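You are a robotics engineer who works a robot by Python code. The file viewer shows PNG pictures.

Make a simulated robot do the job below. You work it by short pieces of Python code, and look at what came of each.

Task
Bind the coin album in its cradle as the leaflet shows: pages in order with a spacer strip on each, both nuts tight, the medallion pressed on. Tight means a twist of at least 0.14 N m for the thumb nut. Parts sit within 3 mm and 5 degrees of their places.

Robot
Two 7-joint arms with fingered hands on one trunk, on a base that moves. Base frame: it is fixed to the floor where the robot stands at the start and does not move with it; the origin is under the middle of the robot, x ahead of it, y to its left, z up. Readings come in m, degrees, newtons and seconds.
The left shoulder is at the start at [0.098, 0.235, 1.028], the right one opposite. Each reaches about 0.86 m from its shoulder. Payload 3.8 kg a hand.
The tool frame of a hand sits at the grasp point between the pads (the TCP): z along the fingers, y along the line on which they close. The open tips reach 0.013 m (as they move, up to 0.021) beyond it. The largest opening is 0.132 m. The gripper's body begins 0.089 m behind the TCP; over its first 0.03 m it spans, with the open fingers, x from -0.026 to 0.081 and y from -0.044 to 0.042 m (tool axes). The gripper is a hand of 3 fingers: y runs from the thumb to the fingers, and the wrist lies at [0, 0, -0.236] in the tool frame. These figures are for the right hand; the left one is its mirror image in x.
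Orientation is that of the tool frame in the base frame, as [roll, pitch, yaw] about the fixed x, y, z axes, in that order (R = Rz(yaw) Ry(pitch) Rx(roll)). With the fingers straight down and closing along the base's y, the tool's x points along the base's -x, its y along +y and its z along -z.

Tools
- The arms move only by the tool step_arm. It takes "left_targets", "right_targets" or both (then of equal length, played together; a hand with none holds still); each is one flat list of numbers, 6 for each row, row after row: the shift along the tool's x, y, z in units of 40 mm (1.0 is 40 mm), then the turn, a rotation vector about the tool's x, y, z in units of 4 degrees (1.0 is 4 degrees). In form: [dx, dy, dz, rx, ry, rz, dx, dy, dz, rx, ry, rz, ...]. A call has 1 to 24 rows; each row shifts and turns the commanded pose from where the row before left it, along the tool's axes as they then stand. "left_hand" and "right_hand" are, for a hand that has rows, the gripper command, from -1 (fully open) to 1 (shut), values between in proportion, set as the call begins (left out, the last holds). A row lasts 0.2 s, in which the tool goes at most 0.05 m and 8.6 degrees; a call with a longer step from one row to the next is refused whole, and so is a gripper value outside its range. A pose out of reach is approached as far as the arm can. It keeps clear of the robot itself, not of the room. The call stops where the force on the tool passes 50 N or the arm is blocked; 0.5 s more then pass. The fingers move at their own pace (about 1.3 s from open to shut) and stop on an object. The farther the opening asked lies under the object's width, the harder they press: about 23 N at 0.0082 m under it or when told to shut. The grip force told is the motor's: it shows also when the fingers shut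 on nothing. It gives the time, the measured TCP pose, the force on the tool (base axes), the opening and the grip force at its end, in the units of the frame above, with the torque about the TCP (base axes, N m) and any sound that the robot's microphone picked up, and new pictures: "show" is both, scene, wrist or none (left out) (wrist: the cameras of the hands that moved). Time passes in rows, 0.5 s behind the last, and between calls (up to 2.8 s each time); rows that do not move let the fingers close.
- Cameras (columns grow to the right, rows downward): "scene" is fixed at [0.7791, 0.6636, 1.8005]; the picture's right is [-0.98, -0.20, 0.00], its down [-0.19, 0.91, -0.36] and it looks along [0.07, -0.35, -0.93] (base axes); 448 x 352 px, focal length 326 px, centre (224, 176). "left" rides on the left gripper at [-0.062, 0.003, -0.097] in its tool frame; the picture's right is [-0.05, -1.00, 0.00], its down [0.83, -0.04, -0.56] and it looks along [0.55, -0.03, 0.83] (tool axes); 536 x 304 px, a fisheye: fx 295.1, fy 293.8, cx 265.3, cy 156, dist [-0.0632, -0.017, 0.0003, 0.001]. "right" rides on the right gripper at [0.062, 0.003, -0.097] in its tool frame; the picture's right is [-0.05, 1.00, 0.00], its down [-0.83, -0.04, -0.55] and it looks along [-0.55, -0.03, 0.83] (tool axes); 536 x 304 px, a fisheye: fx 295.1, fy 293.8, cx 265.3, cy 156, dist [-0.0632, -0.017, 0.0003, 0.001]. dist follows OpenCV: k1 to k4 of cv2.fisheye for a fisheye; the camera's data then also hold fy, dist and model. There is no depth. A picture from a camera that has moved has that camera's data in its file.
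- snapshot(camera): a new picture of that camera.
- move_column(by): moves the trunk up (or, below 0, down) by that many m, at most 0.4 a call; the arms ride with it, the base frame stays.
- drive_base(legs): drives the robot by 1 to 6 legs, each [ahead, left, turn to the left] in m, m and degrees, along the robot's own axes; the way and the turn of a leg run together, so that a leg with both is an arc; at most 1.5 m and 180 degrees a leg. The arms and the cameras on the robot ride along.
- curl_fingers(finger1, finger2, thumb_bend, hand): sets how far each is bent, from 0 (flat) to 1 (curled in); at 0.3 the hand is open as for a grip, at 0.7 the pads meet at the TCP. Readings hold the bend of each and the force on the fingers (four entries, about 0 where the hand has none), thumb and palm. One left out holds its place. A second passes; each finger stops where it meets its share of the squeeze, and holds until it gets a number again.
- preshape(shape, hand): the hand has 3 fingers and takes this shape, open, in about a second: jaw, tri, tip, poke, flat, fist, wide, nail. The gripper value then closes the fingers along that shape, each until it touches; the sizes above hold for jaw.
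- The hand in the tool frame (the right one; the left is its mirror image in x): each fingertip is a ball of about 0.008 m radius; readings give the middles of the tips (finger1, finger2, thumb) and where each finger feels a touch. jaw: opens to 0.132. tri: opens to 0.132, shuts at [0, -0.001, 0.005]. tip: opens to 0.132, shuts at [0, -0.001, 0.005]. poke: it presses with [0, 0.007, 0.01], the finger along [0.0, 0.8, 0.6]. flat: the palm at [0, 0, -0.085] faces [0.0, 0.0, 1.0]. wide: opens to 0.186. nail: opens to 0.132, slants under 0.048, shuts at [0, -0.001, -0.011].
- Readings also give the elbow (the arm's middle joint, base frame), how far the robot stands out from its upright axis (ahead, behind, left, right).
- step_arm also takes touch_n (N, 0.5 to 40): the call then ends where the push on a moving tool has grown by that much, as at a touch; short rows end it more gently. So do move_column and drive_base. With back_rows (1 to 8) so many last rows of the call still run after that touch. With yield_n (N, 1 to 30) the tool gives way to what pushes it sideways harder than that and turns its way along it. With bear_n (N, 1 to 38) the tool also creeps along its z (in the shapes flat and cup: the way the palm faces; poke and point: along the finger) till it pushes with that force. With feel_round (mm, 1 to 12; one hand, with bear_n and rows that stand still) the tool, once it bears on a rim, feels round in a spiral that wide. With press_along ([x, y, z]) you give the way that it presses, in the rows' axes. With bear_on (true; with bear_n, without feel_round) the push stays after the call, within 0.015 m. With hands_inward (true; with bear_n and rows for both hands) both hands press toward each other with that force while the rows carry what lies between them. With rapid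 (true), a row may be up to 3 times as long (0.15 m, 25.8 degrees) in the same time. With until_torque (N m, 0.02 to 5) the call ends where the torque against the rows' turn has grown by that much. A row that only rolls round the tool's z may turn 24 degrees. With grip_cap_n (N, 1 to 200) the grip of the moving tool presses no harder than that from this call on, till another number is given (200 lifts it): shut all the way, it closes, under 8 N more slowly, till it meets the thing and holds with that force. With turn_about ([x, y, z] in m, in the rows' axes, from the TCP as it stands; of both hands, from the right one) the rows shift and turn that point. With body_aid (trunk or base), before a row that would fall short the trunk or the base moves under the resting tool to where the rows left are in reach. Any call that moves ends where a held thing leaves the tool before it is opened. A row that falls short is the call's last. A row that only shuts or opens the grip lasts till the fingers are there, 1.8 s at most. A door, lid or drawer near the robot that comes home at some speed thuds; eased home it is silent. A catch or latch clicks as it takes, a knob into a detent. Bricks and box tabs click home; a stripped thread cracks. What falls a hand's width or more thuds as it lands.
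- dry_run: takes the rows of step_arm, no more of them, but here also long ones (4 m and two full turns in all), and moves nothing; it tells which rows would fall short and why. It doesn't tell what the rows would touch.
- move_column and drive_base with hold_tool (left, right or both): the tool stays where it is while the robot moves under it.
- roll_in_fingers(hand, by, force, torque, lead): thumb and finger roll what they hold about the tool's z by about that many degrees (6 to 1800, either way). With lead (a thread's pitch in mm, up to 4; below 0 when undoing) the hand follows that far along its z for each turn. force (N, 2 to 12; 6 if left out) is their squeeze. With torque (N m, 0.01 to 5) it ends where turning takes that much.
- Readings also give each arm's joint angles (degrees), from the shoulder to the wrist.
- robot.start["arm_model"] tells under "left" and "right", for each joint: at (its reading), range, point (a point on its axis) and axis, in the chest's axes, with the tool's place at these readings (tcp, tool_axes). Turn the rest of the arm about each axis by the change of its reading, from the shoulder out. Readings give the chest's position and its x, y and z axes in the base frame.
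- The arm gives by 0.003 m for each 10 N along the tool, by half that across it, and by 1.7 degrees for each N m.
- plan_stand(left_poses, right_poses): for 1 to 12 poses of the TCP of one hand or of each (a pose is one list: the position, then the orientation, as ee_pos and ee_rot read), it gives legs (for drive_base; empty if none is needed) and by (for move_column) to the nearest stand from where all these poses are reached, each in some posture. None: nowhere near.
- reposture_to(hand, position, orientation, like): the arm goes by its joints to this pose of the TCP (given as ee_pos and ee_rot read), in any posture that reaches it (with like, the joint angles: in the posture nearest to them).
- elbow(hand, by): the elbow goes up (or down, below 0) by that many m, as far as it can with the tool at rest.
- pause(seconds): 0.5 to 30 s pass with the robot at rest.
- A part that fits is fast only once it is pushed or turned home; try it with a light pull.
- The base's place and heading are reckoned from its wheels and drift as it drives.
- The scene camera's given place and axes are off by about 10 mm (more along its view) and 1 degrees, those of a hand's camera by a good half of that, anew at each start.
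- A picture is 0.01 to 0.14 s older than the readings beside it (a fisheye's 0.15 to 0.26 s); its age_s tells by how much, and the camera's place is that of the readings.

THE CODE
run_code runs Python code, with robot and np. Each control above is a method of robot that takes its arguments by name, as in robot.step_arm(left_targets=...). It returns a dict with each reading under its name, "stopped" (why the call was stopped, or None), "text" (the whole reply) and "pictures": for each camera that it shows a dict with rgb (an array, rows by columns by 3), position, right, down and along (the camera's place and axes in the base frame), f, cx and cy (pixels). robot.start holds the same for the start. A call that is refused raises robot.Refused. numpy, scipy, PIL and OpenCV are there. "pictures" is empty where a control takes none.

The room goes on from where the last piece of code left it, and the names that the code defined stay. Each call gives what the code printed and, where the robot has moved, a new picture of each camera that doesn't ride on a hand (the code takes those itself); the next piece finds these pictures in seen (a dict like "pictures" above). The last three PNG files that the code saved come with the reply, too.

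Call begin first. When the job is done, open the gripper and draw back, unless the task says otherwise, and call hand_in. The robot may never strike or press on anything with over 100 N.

Request:
begin()

```text
The code runs in /workdir/runs/start0.
clock: 0.0
left_ee_pos: [0.5083, 0.2764, 0.9808]
left_ee_rot: [179.9, 0.0, 180.0]
left_contact_force: [0.6, 0.3, -0.5]
left_wrist_torque: [-0.03, 0.01, 0.01]
left_width: 0.132
left_finger_force: 0.1
left_shape: jaw
left_bend: [0.3, 0.3, 0.3]
left_finger forces: [0.0, 0.1, 0.1, 0.0, 0.0, 0.0]
left_fingertips: [[-0.0117, 0.0741, 0.0047], [0.0119, 0.0745, 0.0044], [0.0006, -0.0755, 0.0034]]
left_joint angles: [112.4, 77.2, -47.5, 97.4, -77.6, 115.2, -39.0]
left_elbow: [0.3176, 0.4661, 1.0838]
right_ee_pos: [0.5353, -0.2868, 1.0674]
right_ee_rot: [180.0, 0.1, 180.0]
right_contact_force: [-0.2, -0.7, 1.1]
right_wrist_torque: [-0.01, -0.02, -0.02]
right_width: 0.132
right_finger_force: 0.1
right_shape: jaw
right_bend: [0.3, 0.3, 0.3]
right_finger forces: [0.0, 0.0, 0.1, 0.0, 0.1, 0.0]
right_fingertips: [[0.012, 0.0744, 0.0049], [-0.0119, 0.073, 0.0061], [-0.0002, -0.0748, 0.0044]]
right_joint angles: [140.2, 75.4, -74.6, 78.9, -70.9, 115.2, 129.5]
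right_elbow: [0.3102, -0.4343, 1.1688]
trunk travel left (down, up): [-0.325, 0.157]
robot x, y, heading: [0.0002, 0.0018, -0.1]
stands out: [0.596, 0.283, 0.539, 0.5]
chest position: [0.0517, 0.0008, 1.0252]
chest axes: [[0.8578, 0.0, -0.514], [0.0, 1.0, 0.0], [0.514, 0.0, 0.8578]]
at 0 s; pictures: scene
```

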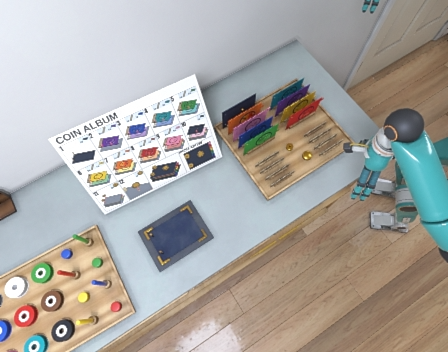

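```python
import numpy as np, cv2, json
from PIL import Image
s=robot.start
for k,v in s.items():
    if k not in('pictures','text'): print(k, v)
for k,v in s['pictures'].items():
    print(k,{a:b for a,b in v.items() if a!='rgb'})
def save(img,name,scale=1):
    im=Image.fromarray(np.asarray(img).astype(np.uint8))
    if scale!=1: im=im.resize((int(im.width*scale),int(im.height*scale)),Image.LANCZOS)
    im.save(name)
for c in ['scene','left','right']:
    r=robot.snapshot(camera=c)
    p=r['pictures'][c]
    print(c,{a:b for a,b in p.items() if a!='rgb'})
    save(p['rgb'],c+'.png',3 if c=='scene' else 2)
```

```text
stopped None
clock 0.0
left_ee_pos [0.5083, 0.2764, 0.9808]
left_ee_rot [179.9, 0.0, 180.0]
left_contact_force [0.6, 0.3, -0.5]
left_wrist_torque [-0.03, 0.01, 0.01]
left_width 0.132
left_finger_force 0.1
left_shape jaw
left_bend [0.3, 0.3, 0.3]
left_finger forces [0.0, 0.1, 0.1, 0.0, 0.0, 0.0]
left_fingertips [[-0.0117, 0.0741, 0.0047], [0.0119, 0.0745, 0.0044], [0.0006, -0.0755, 0.0034]]
left_joint angles [112.4, 77.2, -47.5, 97.4, -77.6, 115.2, -39.0]
left_elbow [0.3176, 0.4661, 1.0838]
right_ee_pos [0.5353, -0.2868, 1.0674]
right_ee_rot [180.0, 0.1, 180.0]
right_contact_force [-0.2, -0.7, 1.1]
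right_wrist_torque [-0.01, -0.02, -0.02]
right_width 0.132
right_finger_force 0.1
right_shape jaw
right_bend [0.3, 0.3, 0.3]
right_finger forces [0.0, 0.0, 0.1, 0.0, 0.1, 0.0]
right_fingertips [[0.012, 0.0744, 0.0049], [-0.0119, 0.073, 0.0061], [-0.0002, -0.0748, 0.0044]]
right_joint angles [140.2, 75.4, -74.6, 78.9, -70.9, 115.2, 129.5]
right_elbow [0.3102, -0.4343, 1.1688]
trunk travel left (down, up) [-0.325, 0.157]
robot x, y, heading [0.0002, 0.0018, -0.1]
stands out [0.596, 0.283, 0.539, 0.5]
chest position [0.0517, 0.0008, 1.0252]
chest axes [[0.8578, 0.0, -0.514], [0.0, 1.0, 0.0], [0.514, 0.0, 0.8578]]
arm_model {'left': {'at': [112.41, 77.21, -47.51, 97.4, -77.58, 115.16, -39.05], 'range': [[-66.0, 170.0], [-23.0, 147.0], [-147.0, 147.0], [2.0, 144.0], [-164.0, 164.0], [-115.0, 115.0], [-172.0, 172.0]], 'point': [[0.02, 0.1739, 0.0], [0.0389, 0.2346, 0.0269], [0.0835, 0.3092, 0.0693], [0.1976, 0.4652, 0.1894], [0.2382, 0.4186, 0.2677], [0.293, 0.2764, 0.4008], [0.3213, 0.2764, 0.3537]], 'axis': [[0.0, -0.9553, -0.2955], [-0.3813, -0.2732, 0.8832], [-0.4619, -0.7712, -0.438], [0.8221, -0.1869, -0.5378], [-0.2706, 0.7028, -0.6579], [0.6661, 0.6301, 0.3991], [-0.5141, 0.0001, 0.8578]], 'slides': [False, False, False, False, False, False, False], 'tcp': [0.4145, 0.2764, 0.1981], 'tool_axes': [[-0.8578, -0.0002, -0.5141], [-0.0001, 1.0, -0.0002], [0.5141, -0.0001, -0.8578]]}, 'right': {'at': [140.2, 75.35, -74.65, 78.92, -70.87, 115.16, 129.48], 'range': [[-66.0, 170.0], [-23.0, 147.0], [-147.0, 147.0], [2.0, 144.0], [-164.0, 164.0], [-115.0, 115.0], [-172.0, 172.0]], 'point': [[0.02, -0.1739, 0.0], [0.0331, -0.2323, 0.0345], [0.0657, -0.2992, 0.0962], [0.1514, -0.434, 0.2583], [0.1956, -0.4033, 0.3423], [0.2725, -0.2869, 0.4889], [0.3008, -0.2869, 0.4417]], 'axis':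 [[0.0, -0.9553, 0.2955], [0.7683, -0.1892, -0.6115], [0.3376, -0.6919, 0.6382], [-0.8848, -0.0021, 0.4659], [0.3799, 0.5756, 0.7241], [-0.5448, 0.7719, -0.3277], [0.5151, -0.0003, -0.8571]], 'slides': [False, False, False, False, False, False, False], 'tcp': [0.3942, -0.2869, 0.2863], 'tool_axes': [[-0.8571, 0.0001, -0.5151], [0.0003, 1.0, -0.0002], [0.5151, -0.0003, -0.8571]]}}
scene {'position': array([0.7791, 0.6636, 1.8005]), 'right': array([-0.9801, -0.1987,  0.    ]), 'down': array([-0.1853,  0.9138, -0.3615]), 'along': array([ 0.0719, -0.3543, -0.9324]), 'f': 326.3, 'cx': 224.0, 'cy': 176.0, 'age_s': 0.022}
right {'position': array([ 0.4747, -0.2838,  1.1659]), 'right': array([ 0.0516,  0.9986, -0.    ]), 'down': array([ 0.8301, -0.043 ,  0.5559]), 'along': array([ 0.5552, -0.0288, -0.8312]), 'f': 295.1, 'cx': 265.3, 'cy': 156.0, 'fy': 293.8, 'dist': array([-0.0632, -0.017 ,  0.0003,  0.001 ]), 'model': 'fisheye', 'age_s': 0.231}
left {'position': array([0.5711, 0.2794, 1.0805]), 'right': array([ 5.240e-02, -9.986e-01, -3.000e-04]), 'down': array([-0.8303, -0.0437,  0.5556]), 'along': array([-0.5548, -0.0288, -0.8314]), 'f': 295.1, 'cx': 265.3, 'cy': 156.0, 'fy': 293.8, 'dist': array([-0.0632, -0.017 ,  0.0003,  0.001 ]), 'model': 'fisheye', 'age_s': 0.217}
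scene {'position': array([0.7791, 0.6636, 1.8005]), 'right': array([-0.9801, -0.1987,  0.    ]), 'down': array([-0.1853,  0.9138, -0.3615]), 'along': array([ 0.0719, -0.3543, -0.9324]), 'f': 326.3, 'cx': 224.0, 'cy': 176.0, 'age_s': 0.022}
left {'position': array([0.5711, 0.2794, 1.0805]), 'right': array([ 5.240e-02, -9.986e-01, -3.000e-04]), 'down': array([-0.8303, -0.0437,  0.5556]), 'along': array([-0.5548, -0.0288, -0.8314]), 'f': 295.1, 'cx': 265.3, 'cy': 156.0, 'fy': 293.8, 'dist': array([-0.0632, -0.017 ,  0.0003,  0.001 ]), 'model': 'fisheye', 'age_s': 0.217}
right {'position': array([ 0.4747, -0.2838,  1.1659]), 'right': array([ 0.0516,  0.9986, -0.    ]), 'down': array([ 0.8301, -0.043 ,  0.5559]), 'along': array([ 0.5552, -0.0288, -0.8312]), 'f': 295.1, 'cx': 265.3, 'cy': 156.0, 'fy': 293.8, 'dist': array([-0.0632, -0.017 ,  0.0003,  0.001 ]), 'model': 'fisheye', 'age_s': 0.231}
at 0 s; pictures: scene.png, left.png, right.png
```

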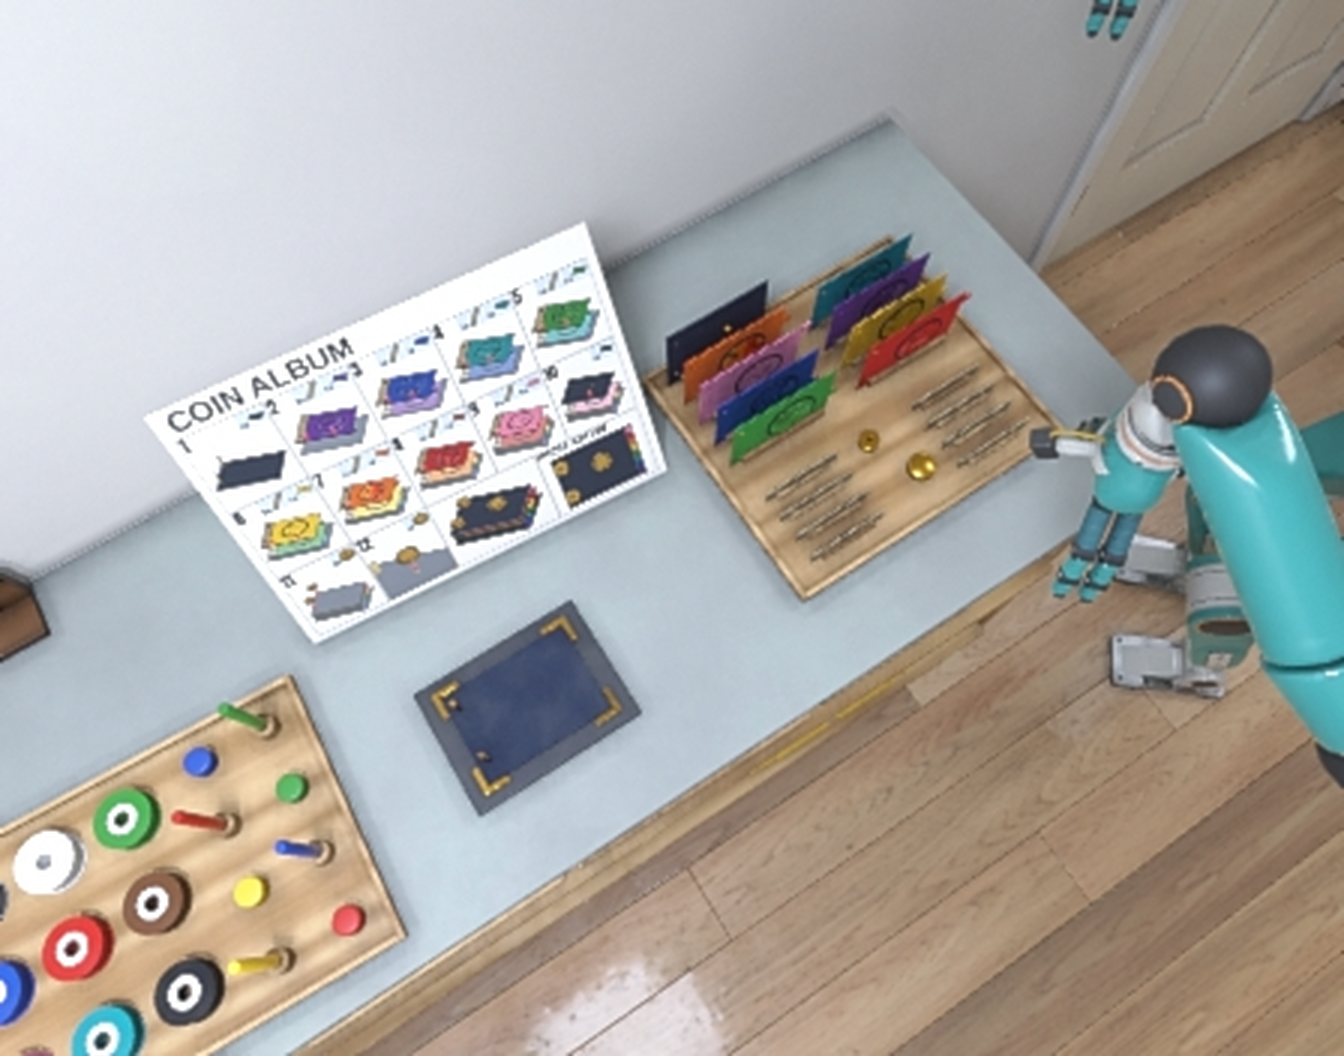

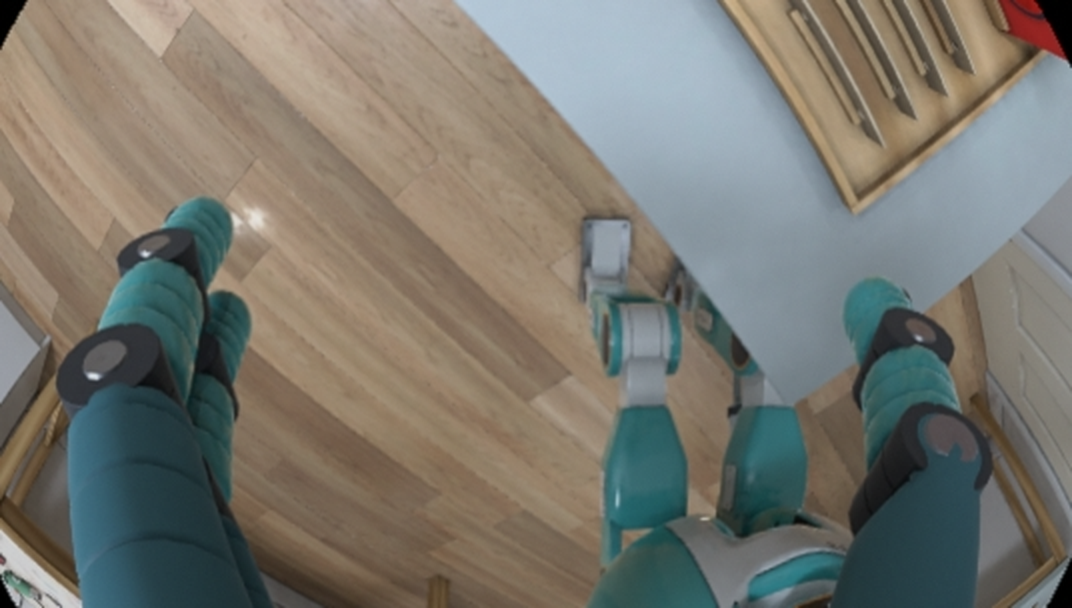

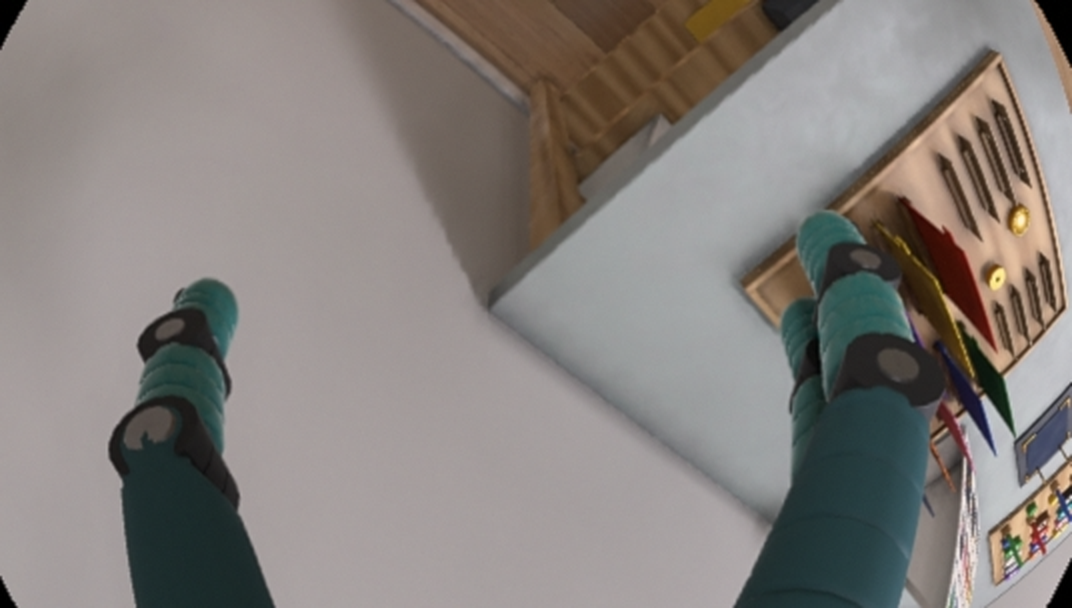

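```python
from scipy.spatial.transform import Rotation as Rot
np.set_printoptions(precision=4,suppress=True,linewidth=160)
def ray(p,u,v):
    if p.get('model')=='fisheye':
        K=np.array([[p['f'],0,p['cx']],[0,p['fy'],p['cy']],[0,0,1.]])
        xd=(u-p['cx'])/p['f']; yd=(v-p['cy'])/p['fy']
        td=np.hypot(xd,yd); k=p['dist']; t=td
        for _ in range(20):
            f=t*(1+k[0]*t**2+k[1]*t**4+k[2]*t**6+k[3]*t**8)-td
            df=1+3*k[0]*t**2+5*k[1]*t**4+7*k[2]*t**6+9*k[3]*t**8
            t-=f/df
        s=np.sin(t)/td if td>1e-9 else 1
        d=np.array([xd*s,yd*s,np.cos(t)])
    else:
        d=np.array([(u-p['cx'])/p['f'],(v-p['cy'])/p['f'],1.])
    w=d[0]*np.array(p['right'])+d[1]*np.array(p['down'])+d[2]*np.array(p['along'])
    return np.array(p['position'],float),w/np.linalg.norm(w)
def proj(p,X):
    X=np.asarray(X,float); d=X-np.array(p['position'])
    x=d@np.array(p['right']);y=d@np.array(p['down']);z=d@np.array(p['along'])
    if p.get('model')=='fisheye':
        r=np.hypot(x,y);t=np.arctan2(r,z);k=p['dist']
        td=t*(1+k[0]*t**2+k[1]*t**4+k[2]*t**6+k[3]*t**8)
        s=td/np.maximum(r,1e-12)
        return np.stack([p['cx']+p['f']*x*s,p['cy']+p['fy']*y*s],-1)
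    return np.stack([p['cx']+p['f']*x/z,p['cy']+p['f']*y/z],-1)
def onz(p,u,v,z):
    o,d=ray(p,u,v); return o+d*(z-o[2])/d[2]
def tri(obs):
    A=np.zeros((3,3));b=np.zeros(3);R=[]
    for p,u,v in obs:
        o,d=ray(p,u,v);M=np.eye(3)-np.outer(d,d);A+=M;b+=M@o;R.append((o,M))
    X=np.linalg.solve(A,b)
    return X,[round(float(np.linalg.norm(M@(X-o))),4) for o,M in R]
def snap(c): return robot.snapshot(camera=c)['pictures'][c]
S0=snap('scene');L0=snap('left');R0=snap('right')
print('tray back right',tri([(S0,890/3,238/3),(R0,742/2,284/2)]))
print('tray front left',tri([(S0,806/3,600/3),(R0,1067/2,312/2)]))
print('tray front right',tri([(L0,856/2,212/2),(R0,997/2,52/2)]))
print('table back corner',tri([(S0,890/3,115/3),(R0,490/2,305/2)]))
print('medallion',tri([(S0,921/3,466/3),(R0,1019/2,220/2)]))
print('nut',tri([(S0,868/3,440/3),(R0,996/2,277/2)]))
def crop(p,box,scale,name):
    im=Image.fromarray(p['rgb']).crop(box); im=im.resize((int(im.width*scale),int(im.height*scale)),Image.BICUBIC); im.save(name)
crop(S0,(40,65,230,220),7,'a.png')
crop(S0,(205,70,365,210),8,'b.png')
```

```text
tray back right (array([ 0.6786, -0.1388,  0.8204]), [0.0104, 0.0104])
tray front left (array([0.7195, 0.3346, 0.8197]), [0.0195, 0.0195])
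tray front right (array([0.4749, 0.0907, 0.8121]), [0.0053, 0.0053])
table back corner (array([ 0.6949, -0.3223,  0.8221]), [0.0021, 0.0021])
medallion (array([0.6144, 0.159 , 0.8185]), [0.015, 0.015])
nut (array([0.6743, 0.14  , 0.8222]), [0.0135, 0.0135])
at 0 s; pictures: a.png, b.png
```

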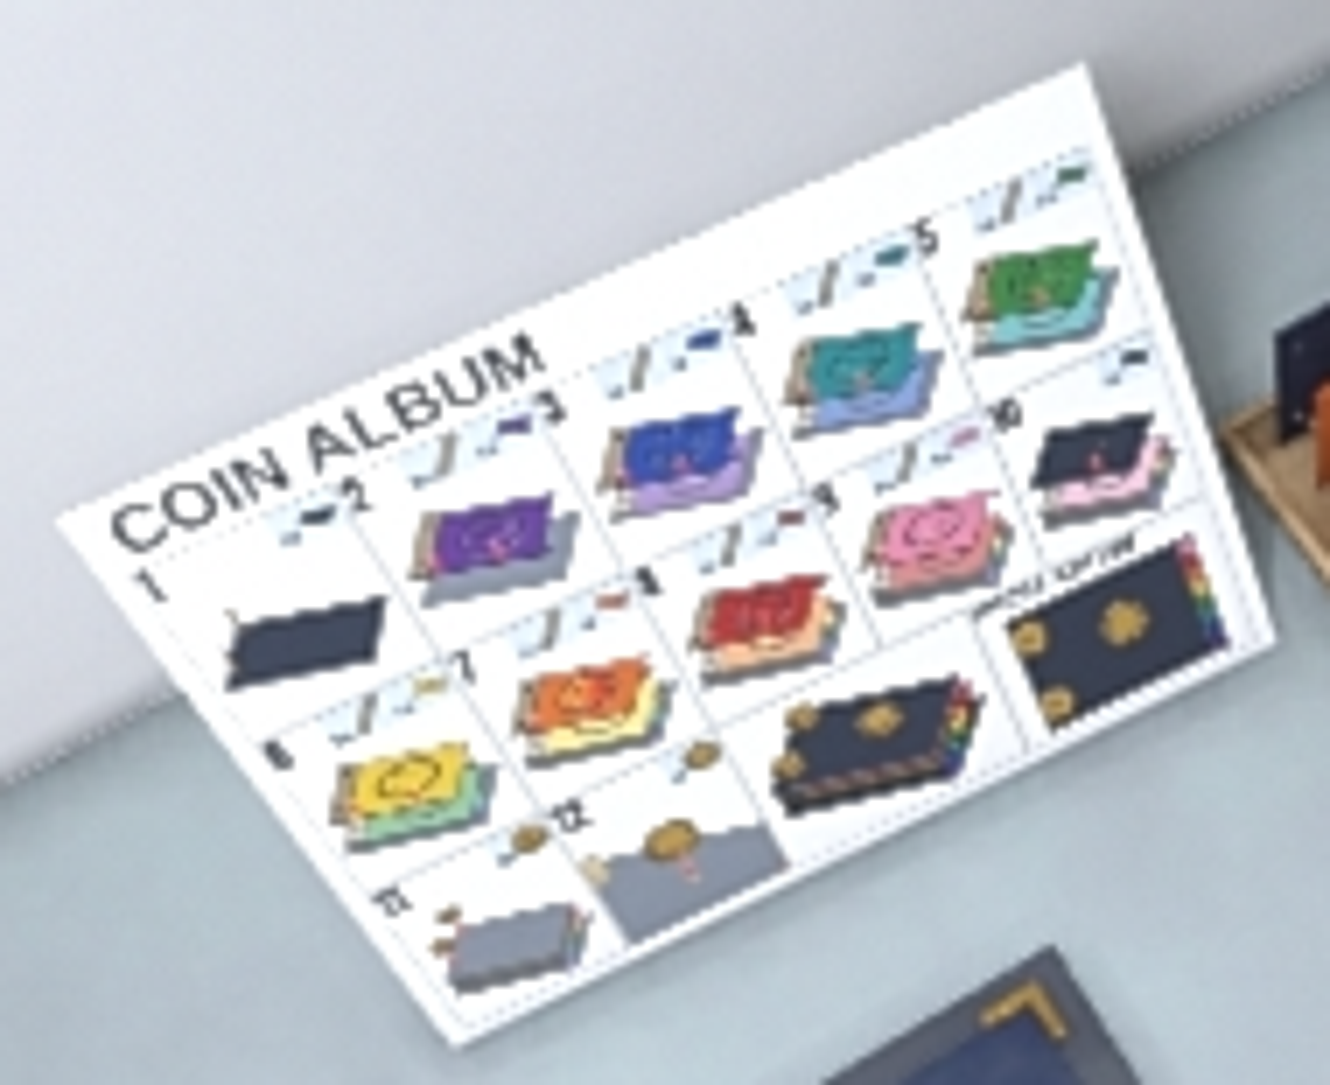

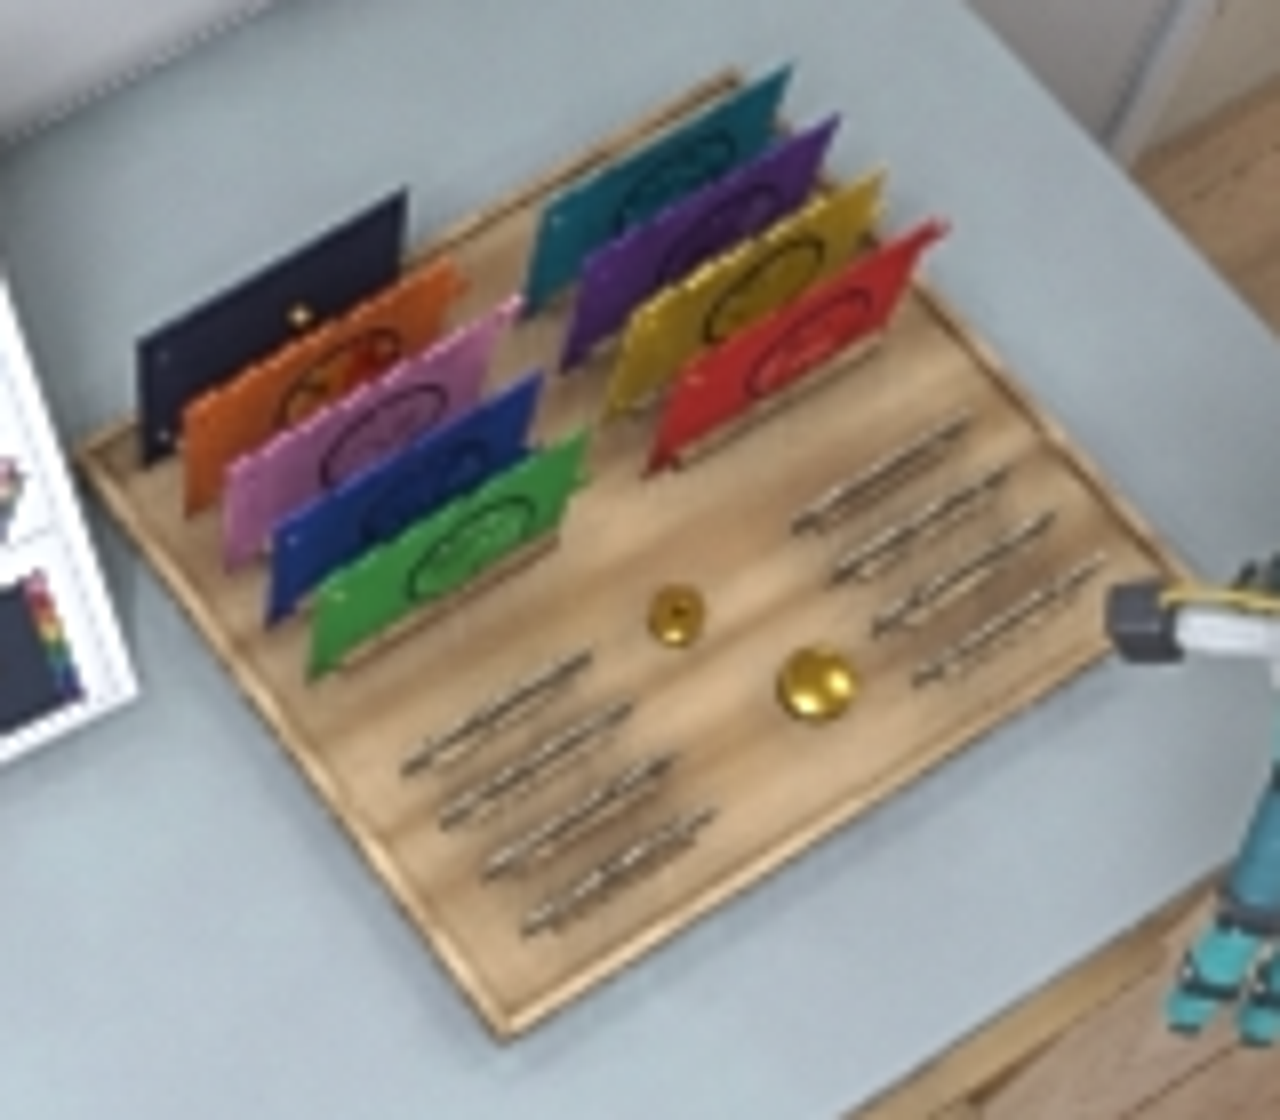

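```python
z=0.81
pts={'edge1':(290,1055),'edge2':(1050,545),'backL':(40,572),'backR':(890,115),'crA':(415,695),'crB':(572,601),'crC':(641,712),'crD':(482,815),'trFL':(806,600),'trBL':(648,375),'trBR':(890,238),
'lfBL':(317,643),'lfBR':(666,470),'otherTrayBR':(290,677),'otherFR':(405,935),'post1':(455,705),'post2':(485,757)}
P={k:onz(S0,u/3,v/3,z) for k,(u,v) in pts.items()}
for k,v in P.items(): print(k,v)
d=P['edge1']-P['edge2'];print(np.degrees(np.arctan2(d[1],d[0])))
d=P['backL']-P['backR'];print(np.degrees(np.arctan2(d[1],d[0])))
d=P['crD']-P['crC'];print(np.degrees(np.arctan2(d[1],d[0])))
d=P['trBL']-P['trBR'];print(np.degrees(np.arctan2(d[1],d[0])))
crop(S0,(125,190,225,280),10,'a.png')
print(robot.start['text'][:100])
```

```text
edge1 [1.0908 0.8527 0.81  ]
edge2 [0.4522 0.2255 0.81  ]
backL [1.5062 0.4705 0.81  ]
backR [ 0.6925 -0.3322  0.81  ]
crA [1.0756 0.5179 0.81  ]
crB [0.9424 0.3891 0.81  ]
crC [0.8465 0.4891 0.81  ]
crD [0.9773 0.618  0.81  ]
trFL [0.7007 0.339  0.81  ]
trBL [0.9203 0.1069 0.81  ]
trBR [ 0.6693 -0.1396  0.81  ]
lfBL [1.1912 0.4859 0.81  ]
lfBR [0.8757 0.2208 0.81  ]
otherTrayBR [1.2066 0.5255 0.81  ]
otherFR [1.019  0.7366 0.81  ]
post1 [1.0329 0.5196 0.81  ]
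post2 [0.9893 0.5637 0.81  ]
44.48688080293894
44.61246175222108
44.58287019464122
44.48794268140736
clock: 0.0
left_ee_pos: [0.5083, 0.2764, 0.9808]
left_ee_rot: [179.9, 0.0, 180.0]
left_contact_force
at 0 s; pictures: a.png
```

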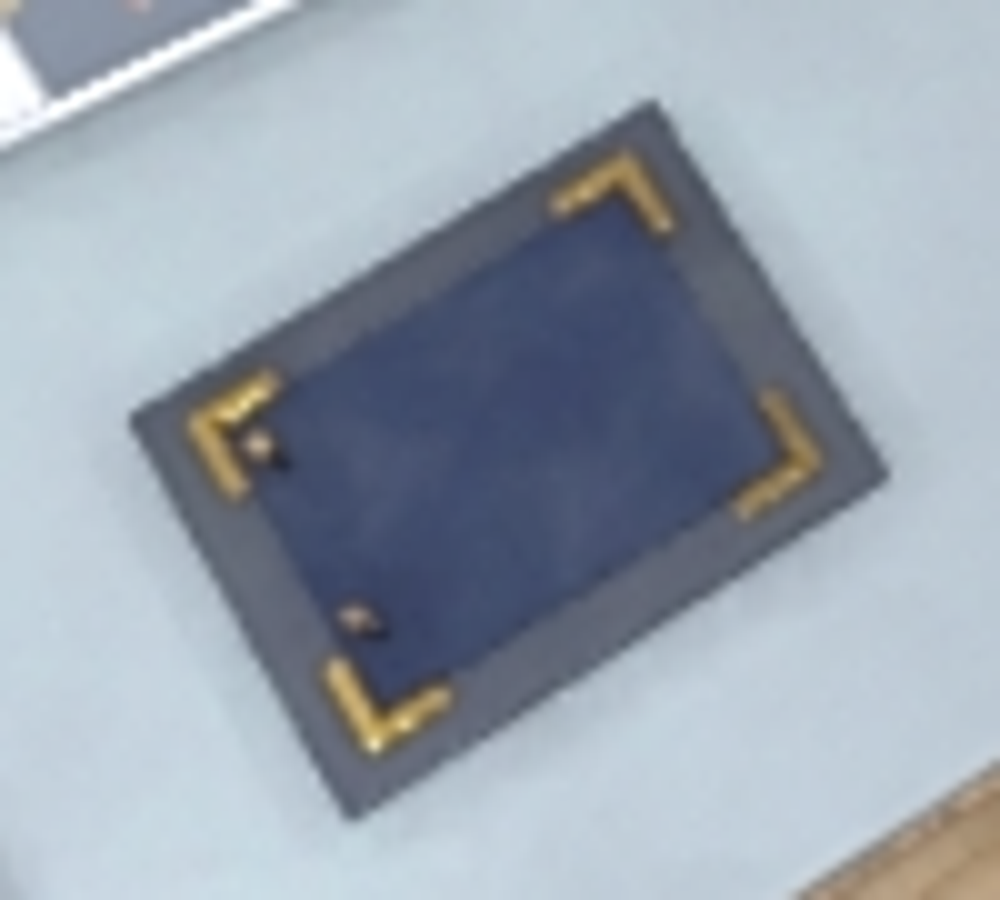

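```python
def brief(r,h=None):
    keys=['stopped','clock']
    for hh in ([h] if h else ['left','right']):
        keys+=[hh+'_ee_pos',hh+'_ee_rot',hh+'_contact_force',hh+'_width',hh+'_finger_force']
    print({k:r.get(k) for k in keys})
r=robot.drive_base(legs=[[0,0.42,0],[0,0,-45.5],[0,0.55,0]])
print(r['text'])
```

```text
clock: 11.1
left_ee_pos: [0.9538, 0.5932, 0.9824]
left_ee_rot: [-180.0, 0.0, 133.0]
left_contact_force: [-0.8, 0.3, 0.5]
left_wrist_torque: [0.01, -0.01, 0.01]
left_width: 0.132
left_finger_force: 0.1
left_shape: jaw
left_bend: [0.3, 0.3, 0.3]
left_finger forces: [0.0, 0.0, 0.0, 0.0, 0.0, 0.0]
left_fingertips: [[-0.0117, 0.0741, 0.0047], [0.0119, 0.0745, 0.0044], [0.0006, -0.0755, 0.0034]]
left_joint angles: [112.4, 77.2, -47.5, 97.4, -77.6, 115.2, -39.1]
left_elbow: [0.9633, 0.8631, 1.084]
right_ee_pos: [0.5612, 0.1894, 1.0684]
right_ee_rot: [-180.0, 0.0, 133.1]
right_contact_force: [-0.2, 0.9, 0.5]
right_wrist_torque: [0.0, 0.03, 0.0]
right_width: 0.132
right_finger_force: 0.0
right_shape: jaw
right_bend: [0.3, 0.3, 0.3]
right_finger forces: [0.1, 0.1, 0.1, 0.0, 0.0, 0.1]
right_fingertips: [[0.012, 0.0744, 0.0049], [-0.0119, 0.073, 0.0061], [-0.0002, -0.0748, 0.0044]]
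right_joint angles: [140.2, 75.3, -74.7, 78.9, -70.9, 115.2, 129.5]
right_elbow: [0.3023, 0.25, 1.1705]
trunk travel left (down, up): [-0.325, 0.157]
robot x, y, heading: [0.4085, 0.7756, -46.9]
stands out: [0.596, 0.283, 0.539, 0.5]
chest position: [0.4402, 0.7397, 1.0248]
chest axes: [[0.5856, -0.6268, -0.5141], [0.7306, 0.6828, -0.0002], [0.3511, -0.3755, 0.8578]]
at 11 s; pictures: scene
```

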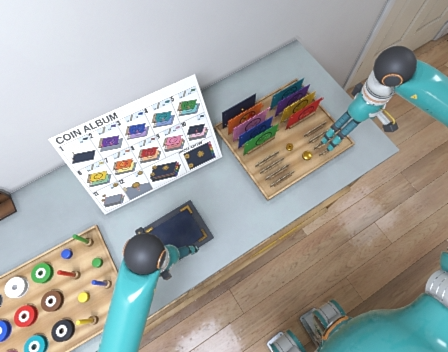

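```python
TH=-45.5
RBT=Rot.from_euler('z',TH,degrees=True).as_matrix()   # T->base
def toT(p): return RBT.T@np.asarray(p,float)
def toB(p): return RBT@np.asarray(p,float)
LAST={'r':r}
def upd(r):
    LAST['r']=r; return r
def pose(h,r=None):
    r=r or LAST['r']
    return toT(r[h+'_ee_pos']), RBT.T@Rot.from_euler('xyz',r[h+'_ee_rot'],degrees=True).as_matrix()
def picT(p):
    q=dict(p)
    for k in('position','right','down','along'): q[k]=toT(p[k])
    return q
def snapT(c):
    r=robot.snapshot(camera=c)
    q=picT(r['pictures'][c]); 
    if c!='scene': q['tcp']=pose(c); q['hand']=c
    return q
def Rzy(z,y):
    z=np.array(z,float);z/=np.linalg.norm(z);y=np.array(y,float);y-=z*(y@z);y/=np.linalg.norm(y)
    return np.column_stack([np.cross(y,z),y,z])
def RR(ax,deg):
    ax=np.array(ax,float); return Rot.from_rotvec(ax/np.linalg.norm(ax)*np.radians(deg)).as_matrix()
def rows_between(p0,R0,p1,R1,step=0.035,ang=7,n=None):
    rv=Rot.from_matrix(R0.T@R1).as_rotvec()
    if n is None: n=max(1,int(np.ceil(np.linalg.norm(p1-p0)/step)),int(np.ceil(np.degrees(np.linalg.norm(rv))/ang)))
    out=[];R=R0.copy()
    for i in range(n):
        out.append(list(R.T@((p1-p0)/n)/0.04)+list(np.degrees(rv/n)/4))
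        R=R@Rot.from_rotvec(rv/n).as_matrix()
    return out
def st(h=None,r=None):
    r=r or LAST['r']
    for hh in ([h] if h else ['left','right']):
        p,R=pose(hh,r)
        print(hh,'p',p,'z',R[:,2].round(3),'y',R[:,1].round(3),'F',toT(r[hh+'_contact_force']).round(1),'w',r[hh+'_width'],'gf',r[hh+'_finger_force'],'q',r[hh+'_joint angles'],'stop:',r.get('stopped'))
st()
print(toT([0.4085,0.7756,0]))
r2=robot.snapshot(camera='left'); print(r2.keys()); print(r2['text'])
L=snapT('left');R=snapT('right')
save(L['rgb'],'left.png',2);save(R['rgb'],'right.png',2)
```

```text
left p [0.2454 1.0961 0.9824] z [-0. -0. -1.] y [ 0.026  1.    -0.   ] F [-0.8 -0.4  0.5] w 0.132 gf 0.1 q [112.4, 77.2, -47.5, 97.4, -77.6, 115.2, -39.1] stop: None
right p [0.2583 0.533  1.0684] z [-0. -0. -1.] y [ 0.024  1.    -0.   ] F [-0.8  0.5  0.5] w 0.132 gf 0.0 q [140.2, 75.3, -74.7, 78.9, -70.9, 115.2, 129.5] stop: None
[-0.2669  0.835   0.    ]
dict_keys(['stopped', 'text', 'taken', 'pictures'])
taken
at 11 s; pictures: left.png, right.png
```

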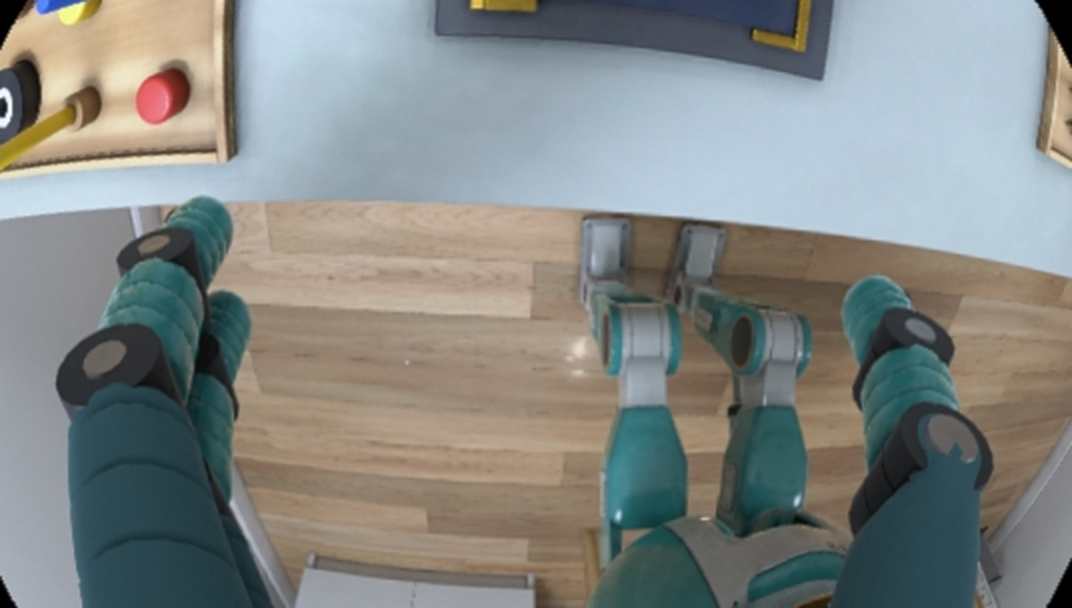

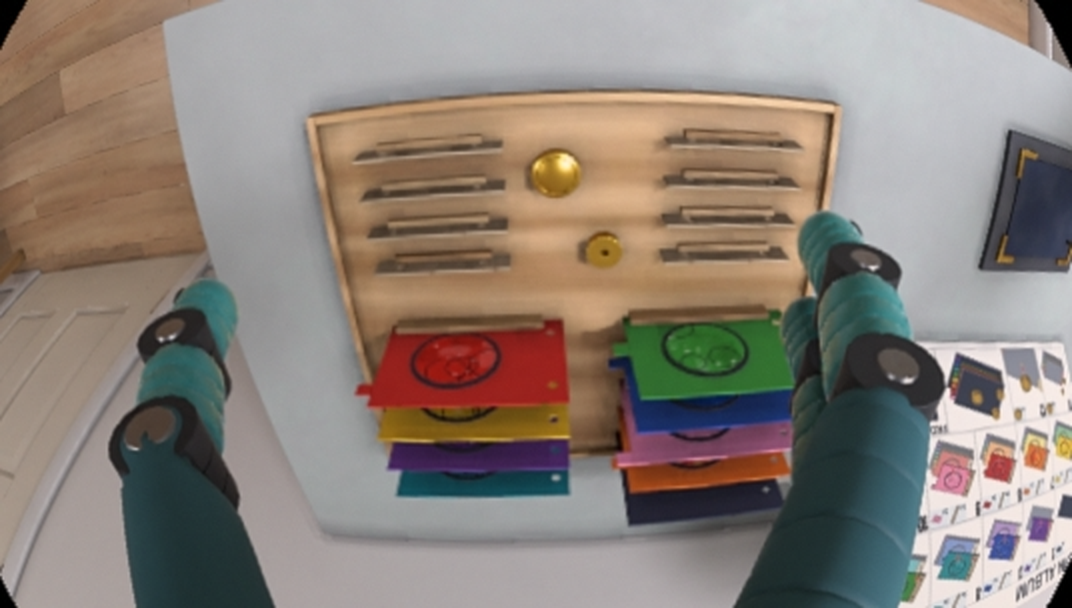

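```python
AM=robot.start['arm_model']
def chest(r=None):
    r=r or LAST['r']
    return toT(r['chest position']), RBT.T@np.array(r['chest axes']).T
def fk(h,q,ch=None,full=False):
    m=AM[h]; cp,cR=ch or chest()
    R=np.eye(3);t=np.zeros(3);pts=[];axs=[]
    for i in range(7):
        a=np.array(m['axis'][i]);a=a/np.linalg.norm(a);p=np.array(m['point'][i])
        pts.append(cp+cR@(R@p+t));axs.append(cR@R@a)
        Ri=Rot.from_rotvec(a*np.radians(q[i]-m['at'][i])).as_matrix()
        t=R@(p-Ri@p)+t;R=R@Ri
    P=cp+cR@(R@np.array(m['tcp'])+t); O=cR@R@np.array(m['tool_axes']).T
    return (P,O,np.array(pts),np.array(axs)) if full else (P,O)
for h in('left','right'):
    print(fk(h,LAST['r'][h+'_joint angles']),pose(h))
from scipy.optimize import least_squares
def ik(h,p,R,q0=None,ch=None,w=0.002,margin=3):
    rg=np.array(AM[h]['range']);lo=rg[:,0]+margin;hi=rg[:,1]-margin
    q0=np.clip(np.array(q0 if q0 is not None else LAST['r'][h+'_joint angles'],float),lo+.01,hi-.01)
    def f(q):
        P,O=fk(h,q,ch)
        return np.r_[(P-p)*10,Rot.from_matrix(O@R.T).as_rotvec(),w*np.radians(q-q0)]
    s=least_squares(f,q0,bounds=(lo,hi),x_scale=50,max_nfev=60)
    e=f(s.x)
    return s.x,np.linalg.norm(e[:3])/10,np.degrees(np.linalg.norm(e[3:6]))
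CMD={}
def sync(h):
    CMD[h]=pose(h)
sync('left');sync('right')
def flat(rows): return [float(x) for r in rows for x in r]
def dry(h,wps):
    p0,R0=CMD[h];rows=[]
    for p1,R1 in wps:
        p1=np.array(p1,float);rows+=rows_between(p0,R0,p1,R1,step=0.08,ang=20);p0,R0=p1,R1
    return robot.dry_run(**{h+'_targets':flat(rows[:24])})['text']
print(dry('right',[([0.42,0.53,1.08],CMD['right'][1])]))
```

```text
(array([0.2451, 1.0974, 0.9815]), array([[-0.9998,  0.0258, -0.0002],
       [ 0.0258,  0.9997,  0.0004],
       [ 0.0003,  0.0003, -1.0001]])) (array([0.2454, 1.0961, 0.9824]), array([[-0.9997,  0.0262, -0.    ],
       [ 0.0262,  0.9997, -0.    ],
       [ 0.    , -0.    , -1.    ]]))
(array([0.259 , 0.5334, 1.0675]), array([[-0.9997,  0.0256,  0.0002],
       [ 0.0256,  0.9997, -0.002 ],
       [-0.0002, -0.002 , -1.    ]])) (array([0.2583, 0.533 , 1.0684]), array([[-0.9997,  0.0244, -0.    ],
       [ 0.0244,  0.9997, -0.    ],
       [-0.    , -0.    , -1.    ]]))
right hand would fall short: row 3 (row 3: joint 6 at its end (1 is at the shoulder); short by 0.045 m and 0.0 degrees; no clear posture reaches the last pose from here; it does with the base 0.1 m ahead and 0.0 to the left; it does with the tool turned by [-22.0, -20.0, 0.0] degrees about the base axes; with body_aid the robot looks for a place from which the rows are in reach)
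right fingertips at the last pose, as now bent (base frame): [[0.718, 0.13, 1.075], [0.735, 0.113, 1.075], [0.618, 0.02, 1.076]]
at 11 s; pictures: scene
```

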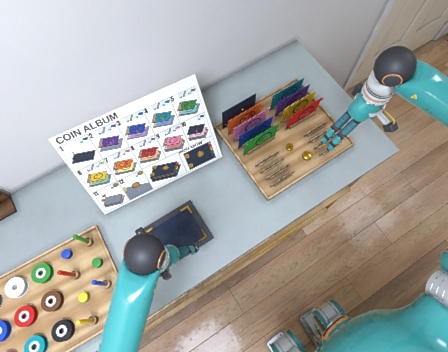

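```python
print('foot',onz(L,302,109,0.03),'edge',onz(L,302,106,0.81),onz(L,100,101,0.81),onz(L,500,133,0.81))
for zz in (0.3,0.4,0.5): print('knee',onz(L,320,152,zz))
r=upd(robot.move_column(by=0.15));print(r['text']);sync('left');sync('right');st()
print(chest())
L=snapT('left');R=snapT('right')
save(L['rgb'],'left.png',2);save(R['rgb'],'right.png',2)
```

```text
foot [-0.1658  0.9404  0.03  ] edge [0.189  1.0578 0.81  ] [0.1972 1.2808 0.81  ] [0.1766 0.7557 0.81  ]
knee [-0.1921  0.9092  0.3   ]
knee [-0.1281  0.9334  0.4   ]
knee [-0.064   0.9577  0.5   ]
clock: 13.5
left_ee_pos: [0.9551, 0.5914, 1.1289]
left_ee_rot: [-179.9, -0.2, 133.1]
left_contact_force: [-0.2, 0.4, 0.8]
left_wrist_torque: [0.01, -0.01, 0.03]
left_width: 0.132
left_finger_force: 0.0
left_shape: jaw
left_bend: [0.3, 0.3, 0.3]
left_finger forces: [0.0, 0.0, 0.0, 0.1, 0.0, 0.0]
left_fingertips: [[-0.0117, 0.0741, 0.0047], [0.0119, 0.0745, 0.0044], [0.0006, -0.0755, 0.0034]]
left_joint angles: [93.6, 63.2, -51.5, 81.2, -84.8, 113.3, -49.0]
left_elbow: [0.9139, 0.8674, 1.2458]
right_ee_pos: [0.562, 0.1869, 1.216]
right_ee_rot: [180.0, -0.3, 133.1]
right_contact_force: [-0.1, -0.1, 0.1]
right_wrist_torque: [-0.02, -0.02, -0.02]
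right_width: 0.132
right_finger_force: 0.0
right_shape: jaw
right_bend: [0.3, 0.3, 0.3]
right_finger forces: [0.1, 0.1, 0.1, 0.0, 0.0, 0.0]
right_fingertips: [[0.012, 0.0744, 0.0049], [-0.0119, 0.073, 0.0061], [-0.0002, -0.0748, 0.0044]]
right_joint angles: [114.6, 59.8, -71.9, 59.4, -77.1, 113.7, 118.3]
right_elbow: [0.3159, 0.3014, 1.328]
trunk travel left (down, up): [-0.475, 0.007]
robot x, y, heading: [0.4085, 0.7755, -46.9]
stands out: [0.598, 0.28, 0.506, 0.453]
chest position: [0.399, 0.7836, 1.1788]
chest axes: [[0.6737, -0.7209, -0.1626], [0.7306, 0.6828, 0.0], [0.111, -0.1188, 0.9867]]
left p [0.2476 1.0957 1.1289] z [-0.004 -0.002 -1.   ] y [ 0.024  1.    -0.002] F [-0.4  0.1  0.8] w 0.132 gf 0.0 q [93.6, 63.2, -51.5, 81.2, -84.8, 113.3, -49.0] stop: None
right p [0.2606 0.5318 1.216 ] z [-0.005  0.    -1.   ] y [0.024 1.    0.   ] F [ 0.  -0.1  0.1] w 0.132 gf 0.0 q [114.6, 59.8, -71.9, 59.4, -77.1, 113.7, 118.3] stop: None
(array([-0.2792,  0.8338,  1.1788]), array([[ 0.9864,  0.0251,  0.1625],
       [-0.0248,  0.9997, -0.0041],
       [-0.1626,  0.    ,  0.9867]]))
at 13 s; pictures: scene, left.png, right.png
```

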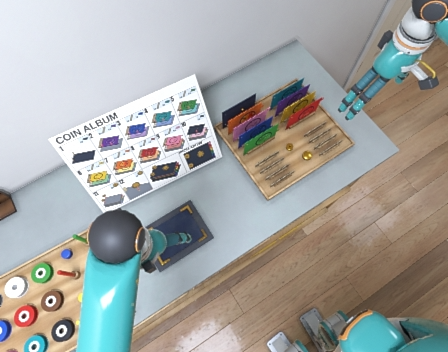

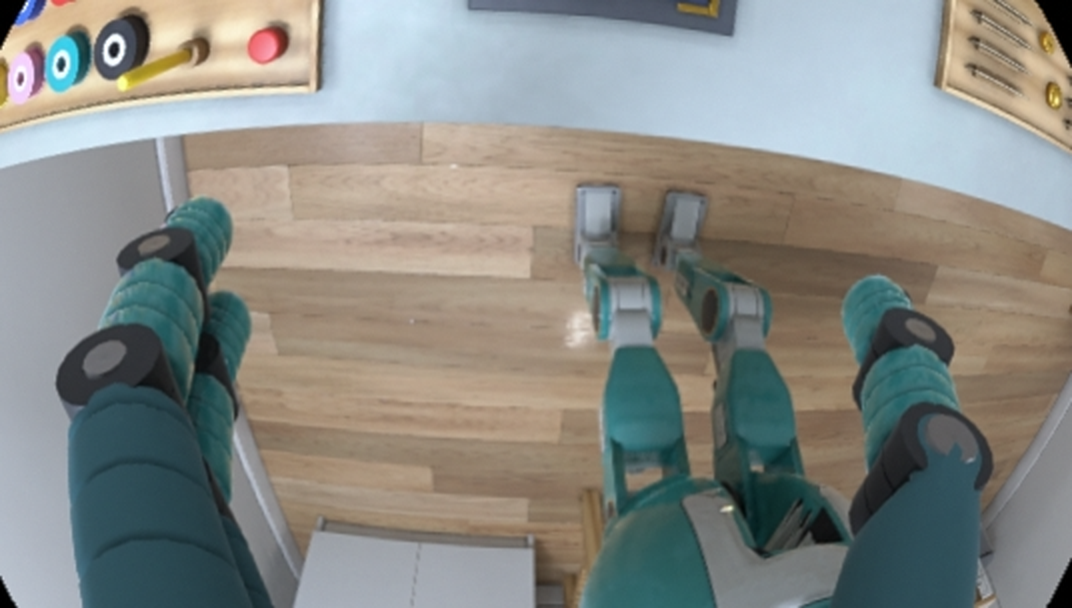

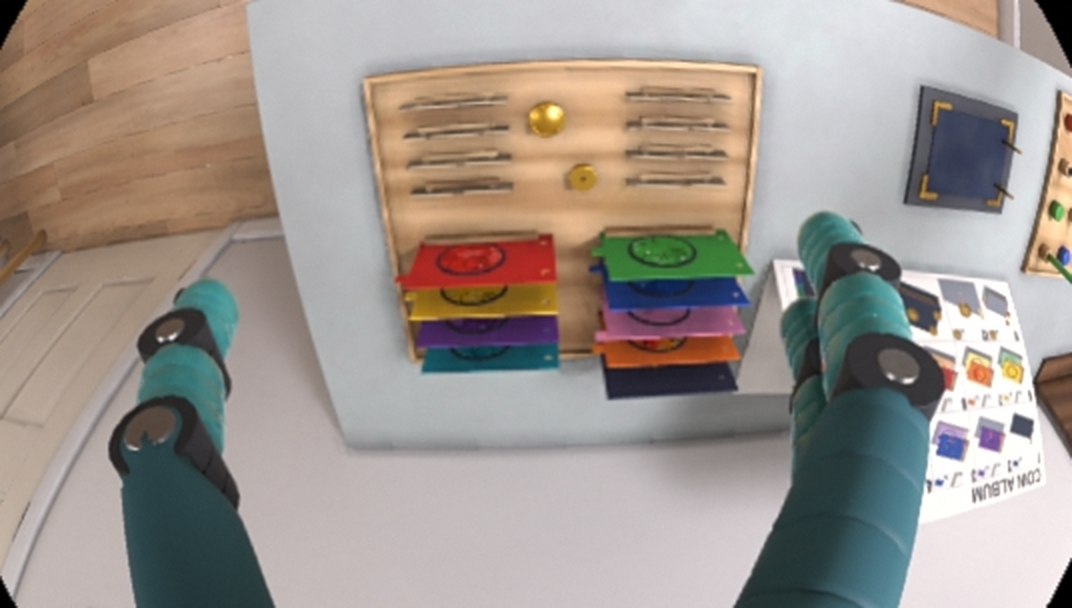

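```python
S=snapT('scene')
print('leaf TR',tri([(S,585/3,222/3),(R,921/2,522/2)]))
print('leaf TL',tri([(S,145/3,416/3),(R,1043/2,483/2)]))
print('leaf BR',tri([(S,666/3,470/3),(R,775/2,260/2)]))
print('leaf BL',tri([(S,317/3,643/3),(R,1008/2,281/2)]))
print('cr near right',tri([(S,641/3,712/3),(R,921/2,85/2)]),tri([(L,733/2,35/2),(R,921/2,85/2)]))
print('tray FL',tri([(L,937/2,89/2),(R,762/2,65/2)]))
Rl=Rzy([1,0,-0.15],[0,1,0])
print(dry('left',[([0.27,1.02,1.1],Rl)]))
q,e1,e2=ik('left',np.array([0.27,1.02,1.1]),Rl);print(q,e1,e2)
```

```text
leaf TR (array([0.5435, 0.7996, 1.1326]), [0.0133, 0.0133])
leaf TL (array([0.6789, 1.1826, 1.0417]), [0.0189, 0.0189])
leaf BR (array([0.4733, 0.7732, 0.803 ]), [0.0137, 0.0137])
leaf BL (array([0.5154, 1.1897, 0.7965]), [0.0201, 0.0201])
cr near right (array([0.2653, 0.9453, 0.7926]), [0.0175, 0.0175]) (array([0.2787, 0.944 , 0.7984]), [0.0034, 0.0034])
tray FL (array([0.2768, 0.7398, 0.8097]), [0.0027, 0.0027])
left hand would fall short: row 5 (row 5: joint 5 at its end (1 is at the shoulder); short by 0.009 m and 9.0 degrees; another posture of the arm reaches the last pose; with body_aid the robot looks for a place from which the rows are in reach)
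left fingertips at the last pose, as now bent (base frame): [[0.973, 0.572, 1.114], [0.971, 0.574, 1.09], [0.865, 0.469, 1.102]]
[ 139.4663   46.7764 -144.      135.4648 -161.       82.5854   60.2824] 0.0025919675520174935 7.162473654305636
at 13 s; pictures: scene
```

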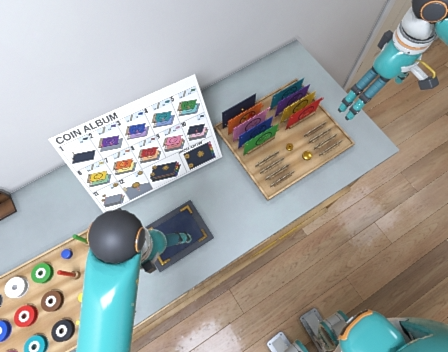

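```python
def play(rowsL=None,rowsR=None,**kw):
    a={}
    if rowsL is not None: a['left_targets']=flat(rowsL)
    if rowsR is not None: a['right_targets']=flat(rowsR)
    return upd(robot.step_arm(**a,**kw))
def go(h,wps,step=0.035,ang=7,grip=None,check=True,**kw):
    """wps: list of (p,R) in T frame (R None keeps). Tracks the commanded pose."""
    p0,R0=CMD[h];rows=[]
    for p1,R1 in wps:
        p1=p0 if p1 is None else np.array(p1,float); R1=R0 if R1 is None else R1
        rows+=rows_between(p0,R0,p1,R1,step=step,ang=ang);p0,R0=p1,R1
    if grip is not None: kw[h+'_hand']=grip
    for i in range(0,len(rows),24):
        ch=rows[i:i+24]
        if check:
            t=robot.dry_run(**{h+'_targets':flat(ch)})['text']
            if 'short' in t.split('\n')[0] and 'would fall short' in t:
                print('DRY:',t.split('\n')[0]); 
                if i>0: sync(h)
                return None
        r=upd(robot.step_arm(**{h+'_targets':flat(ch)},**kw))
        if r['stopped']:
            print('STOPPED',r['stopped']); sync(h); return r
    CMD[h]=(p0,R0)
    p,R=pose(h)
    e=np.linalg.norm(p-p0);a=np.degrees(Rot.from_matrix(R.T@R0).magnitude())
    if e>0.003 or a>1.5: print('pose error',p-p0,a)
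    return r
def iks(h,p,R,n=12,ch=None,seed=0):
    rng=np.random.default_rng(seed);rg=np.array(AM[h]['range']);out=[]
    for i in range(n):
        q0=rg[:,0]+(rg[:,1]-rg[:,0])*rng.uniform(.15,.85,7)
        q,e1,e2=ik(h,np.array(p,float),R,q0,ch,w=0.0005)
        if e1<0.002 and e2<1:
            el=fk(h,q,ch,True)[2][3]
            out.append((np.minimum(q-rg[:,0],rg[:,1]-q).min(),q.round(0),el.round(2)))
    out.sort(key=lambda t:-t[0]);return out
Rl=Rzy([1,0,-0.55],[0,1,0])
print(dry('left',[([0.40,1.0,1.08],Rl)]))
Rl=Rzy([1,0,-0.3],[0,1,0])
print(dry('left',[([0.40,1.0,1.05],Rl)]))
```

```text
every row is in reach
left fingertips at the last pose, as now bent (base frame): [[1.052, 0.462, 1.092], [1.044, 0.471, 1.071], [0.941, 0.363, 1.081]]
left hand would fall short: row 4 (row 4: joint 5 at its end (1 is at the shoulder); short by 0.011 m and 4.0 degrees; another posture of the arm reaches the last pose; with body_aid the robot looks for a place from which the rows are in reach)
left fingertips at the last pose, as now bent (base frame): [[1.051, 0.464, 1.064], [1.046, 0.469, 1.041], [0.942, 0.362, 1.052]]
at 13 s; pictures: scene
```

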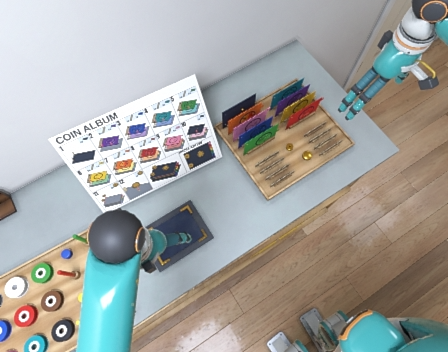

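```python
Rl=Rzy([1,0,-0.55],[0,1,0])
go('left',[([0.42,1.0,1.06],Rl)]);st('left')
L=snapT('left');save(L['rgb'],'left.png',2.5)
```

```text
pose error [-0.0018 -0.0002  0.003 ] 0.368490374528488
left p [0.4182 0.9998 1.063 ] z [ 0.879  0.001 -0.477] y [0.001 1.    0.003] F [-0.7 -0.1 -0.4] w 0.132 gf 0.1 q [78.9, 55.0, -61.4, 98.6, -151.2, 66.1, -18.4] stop: None
at 16 s; pictures: scene, left.png
```

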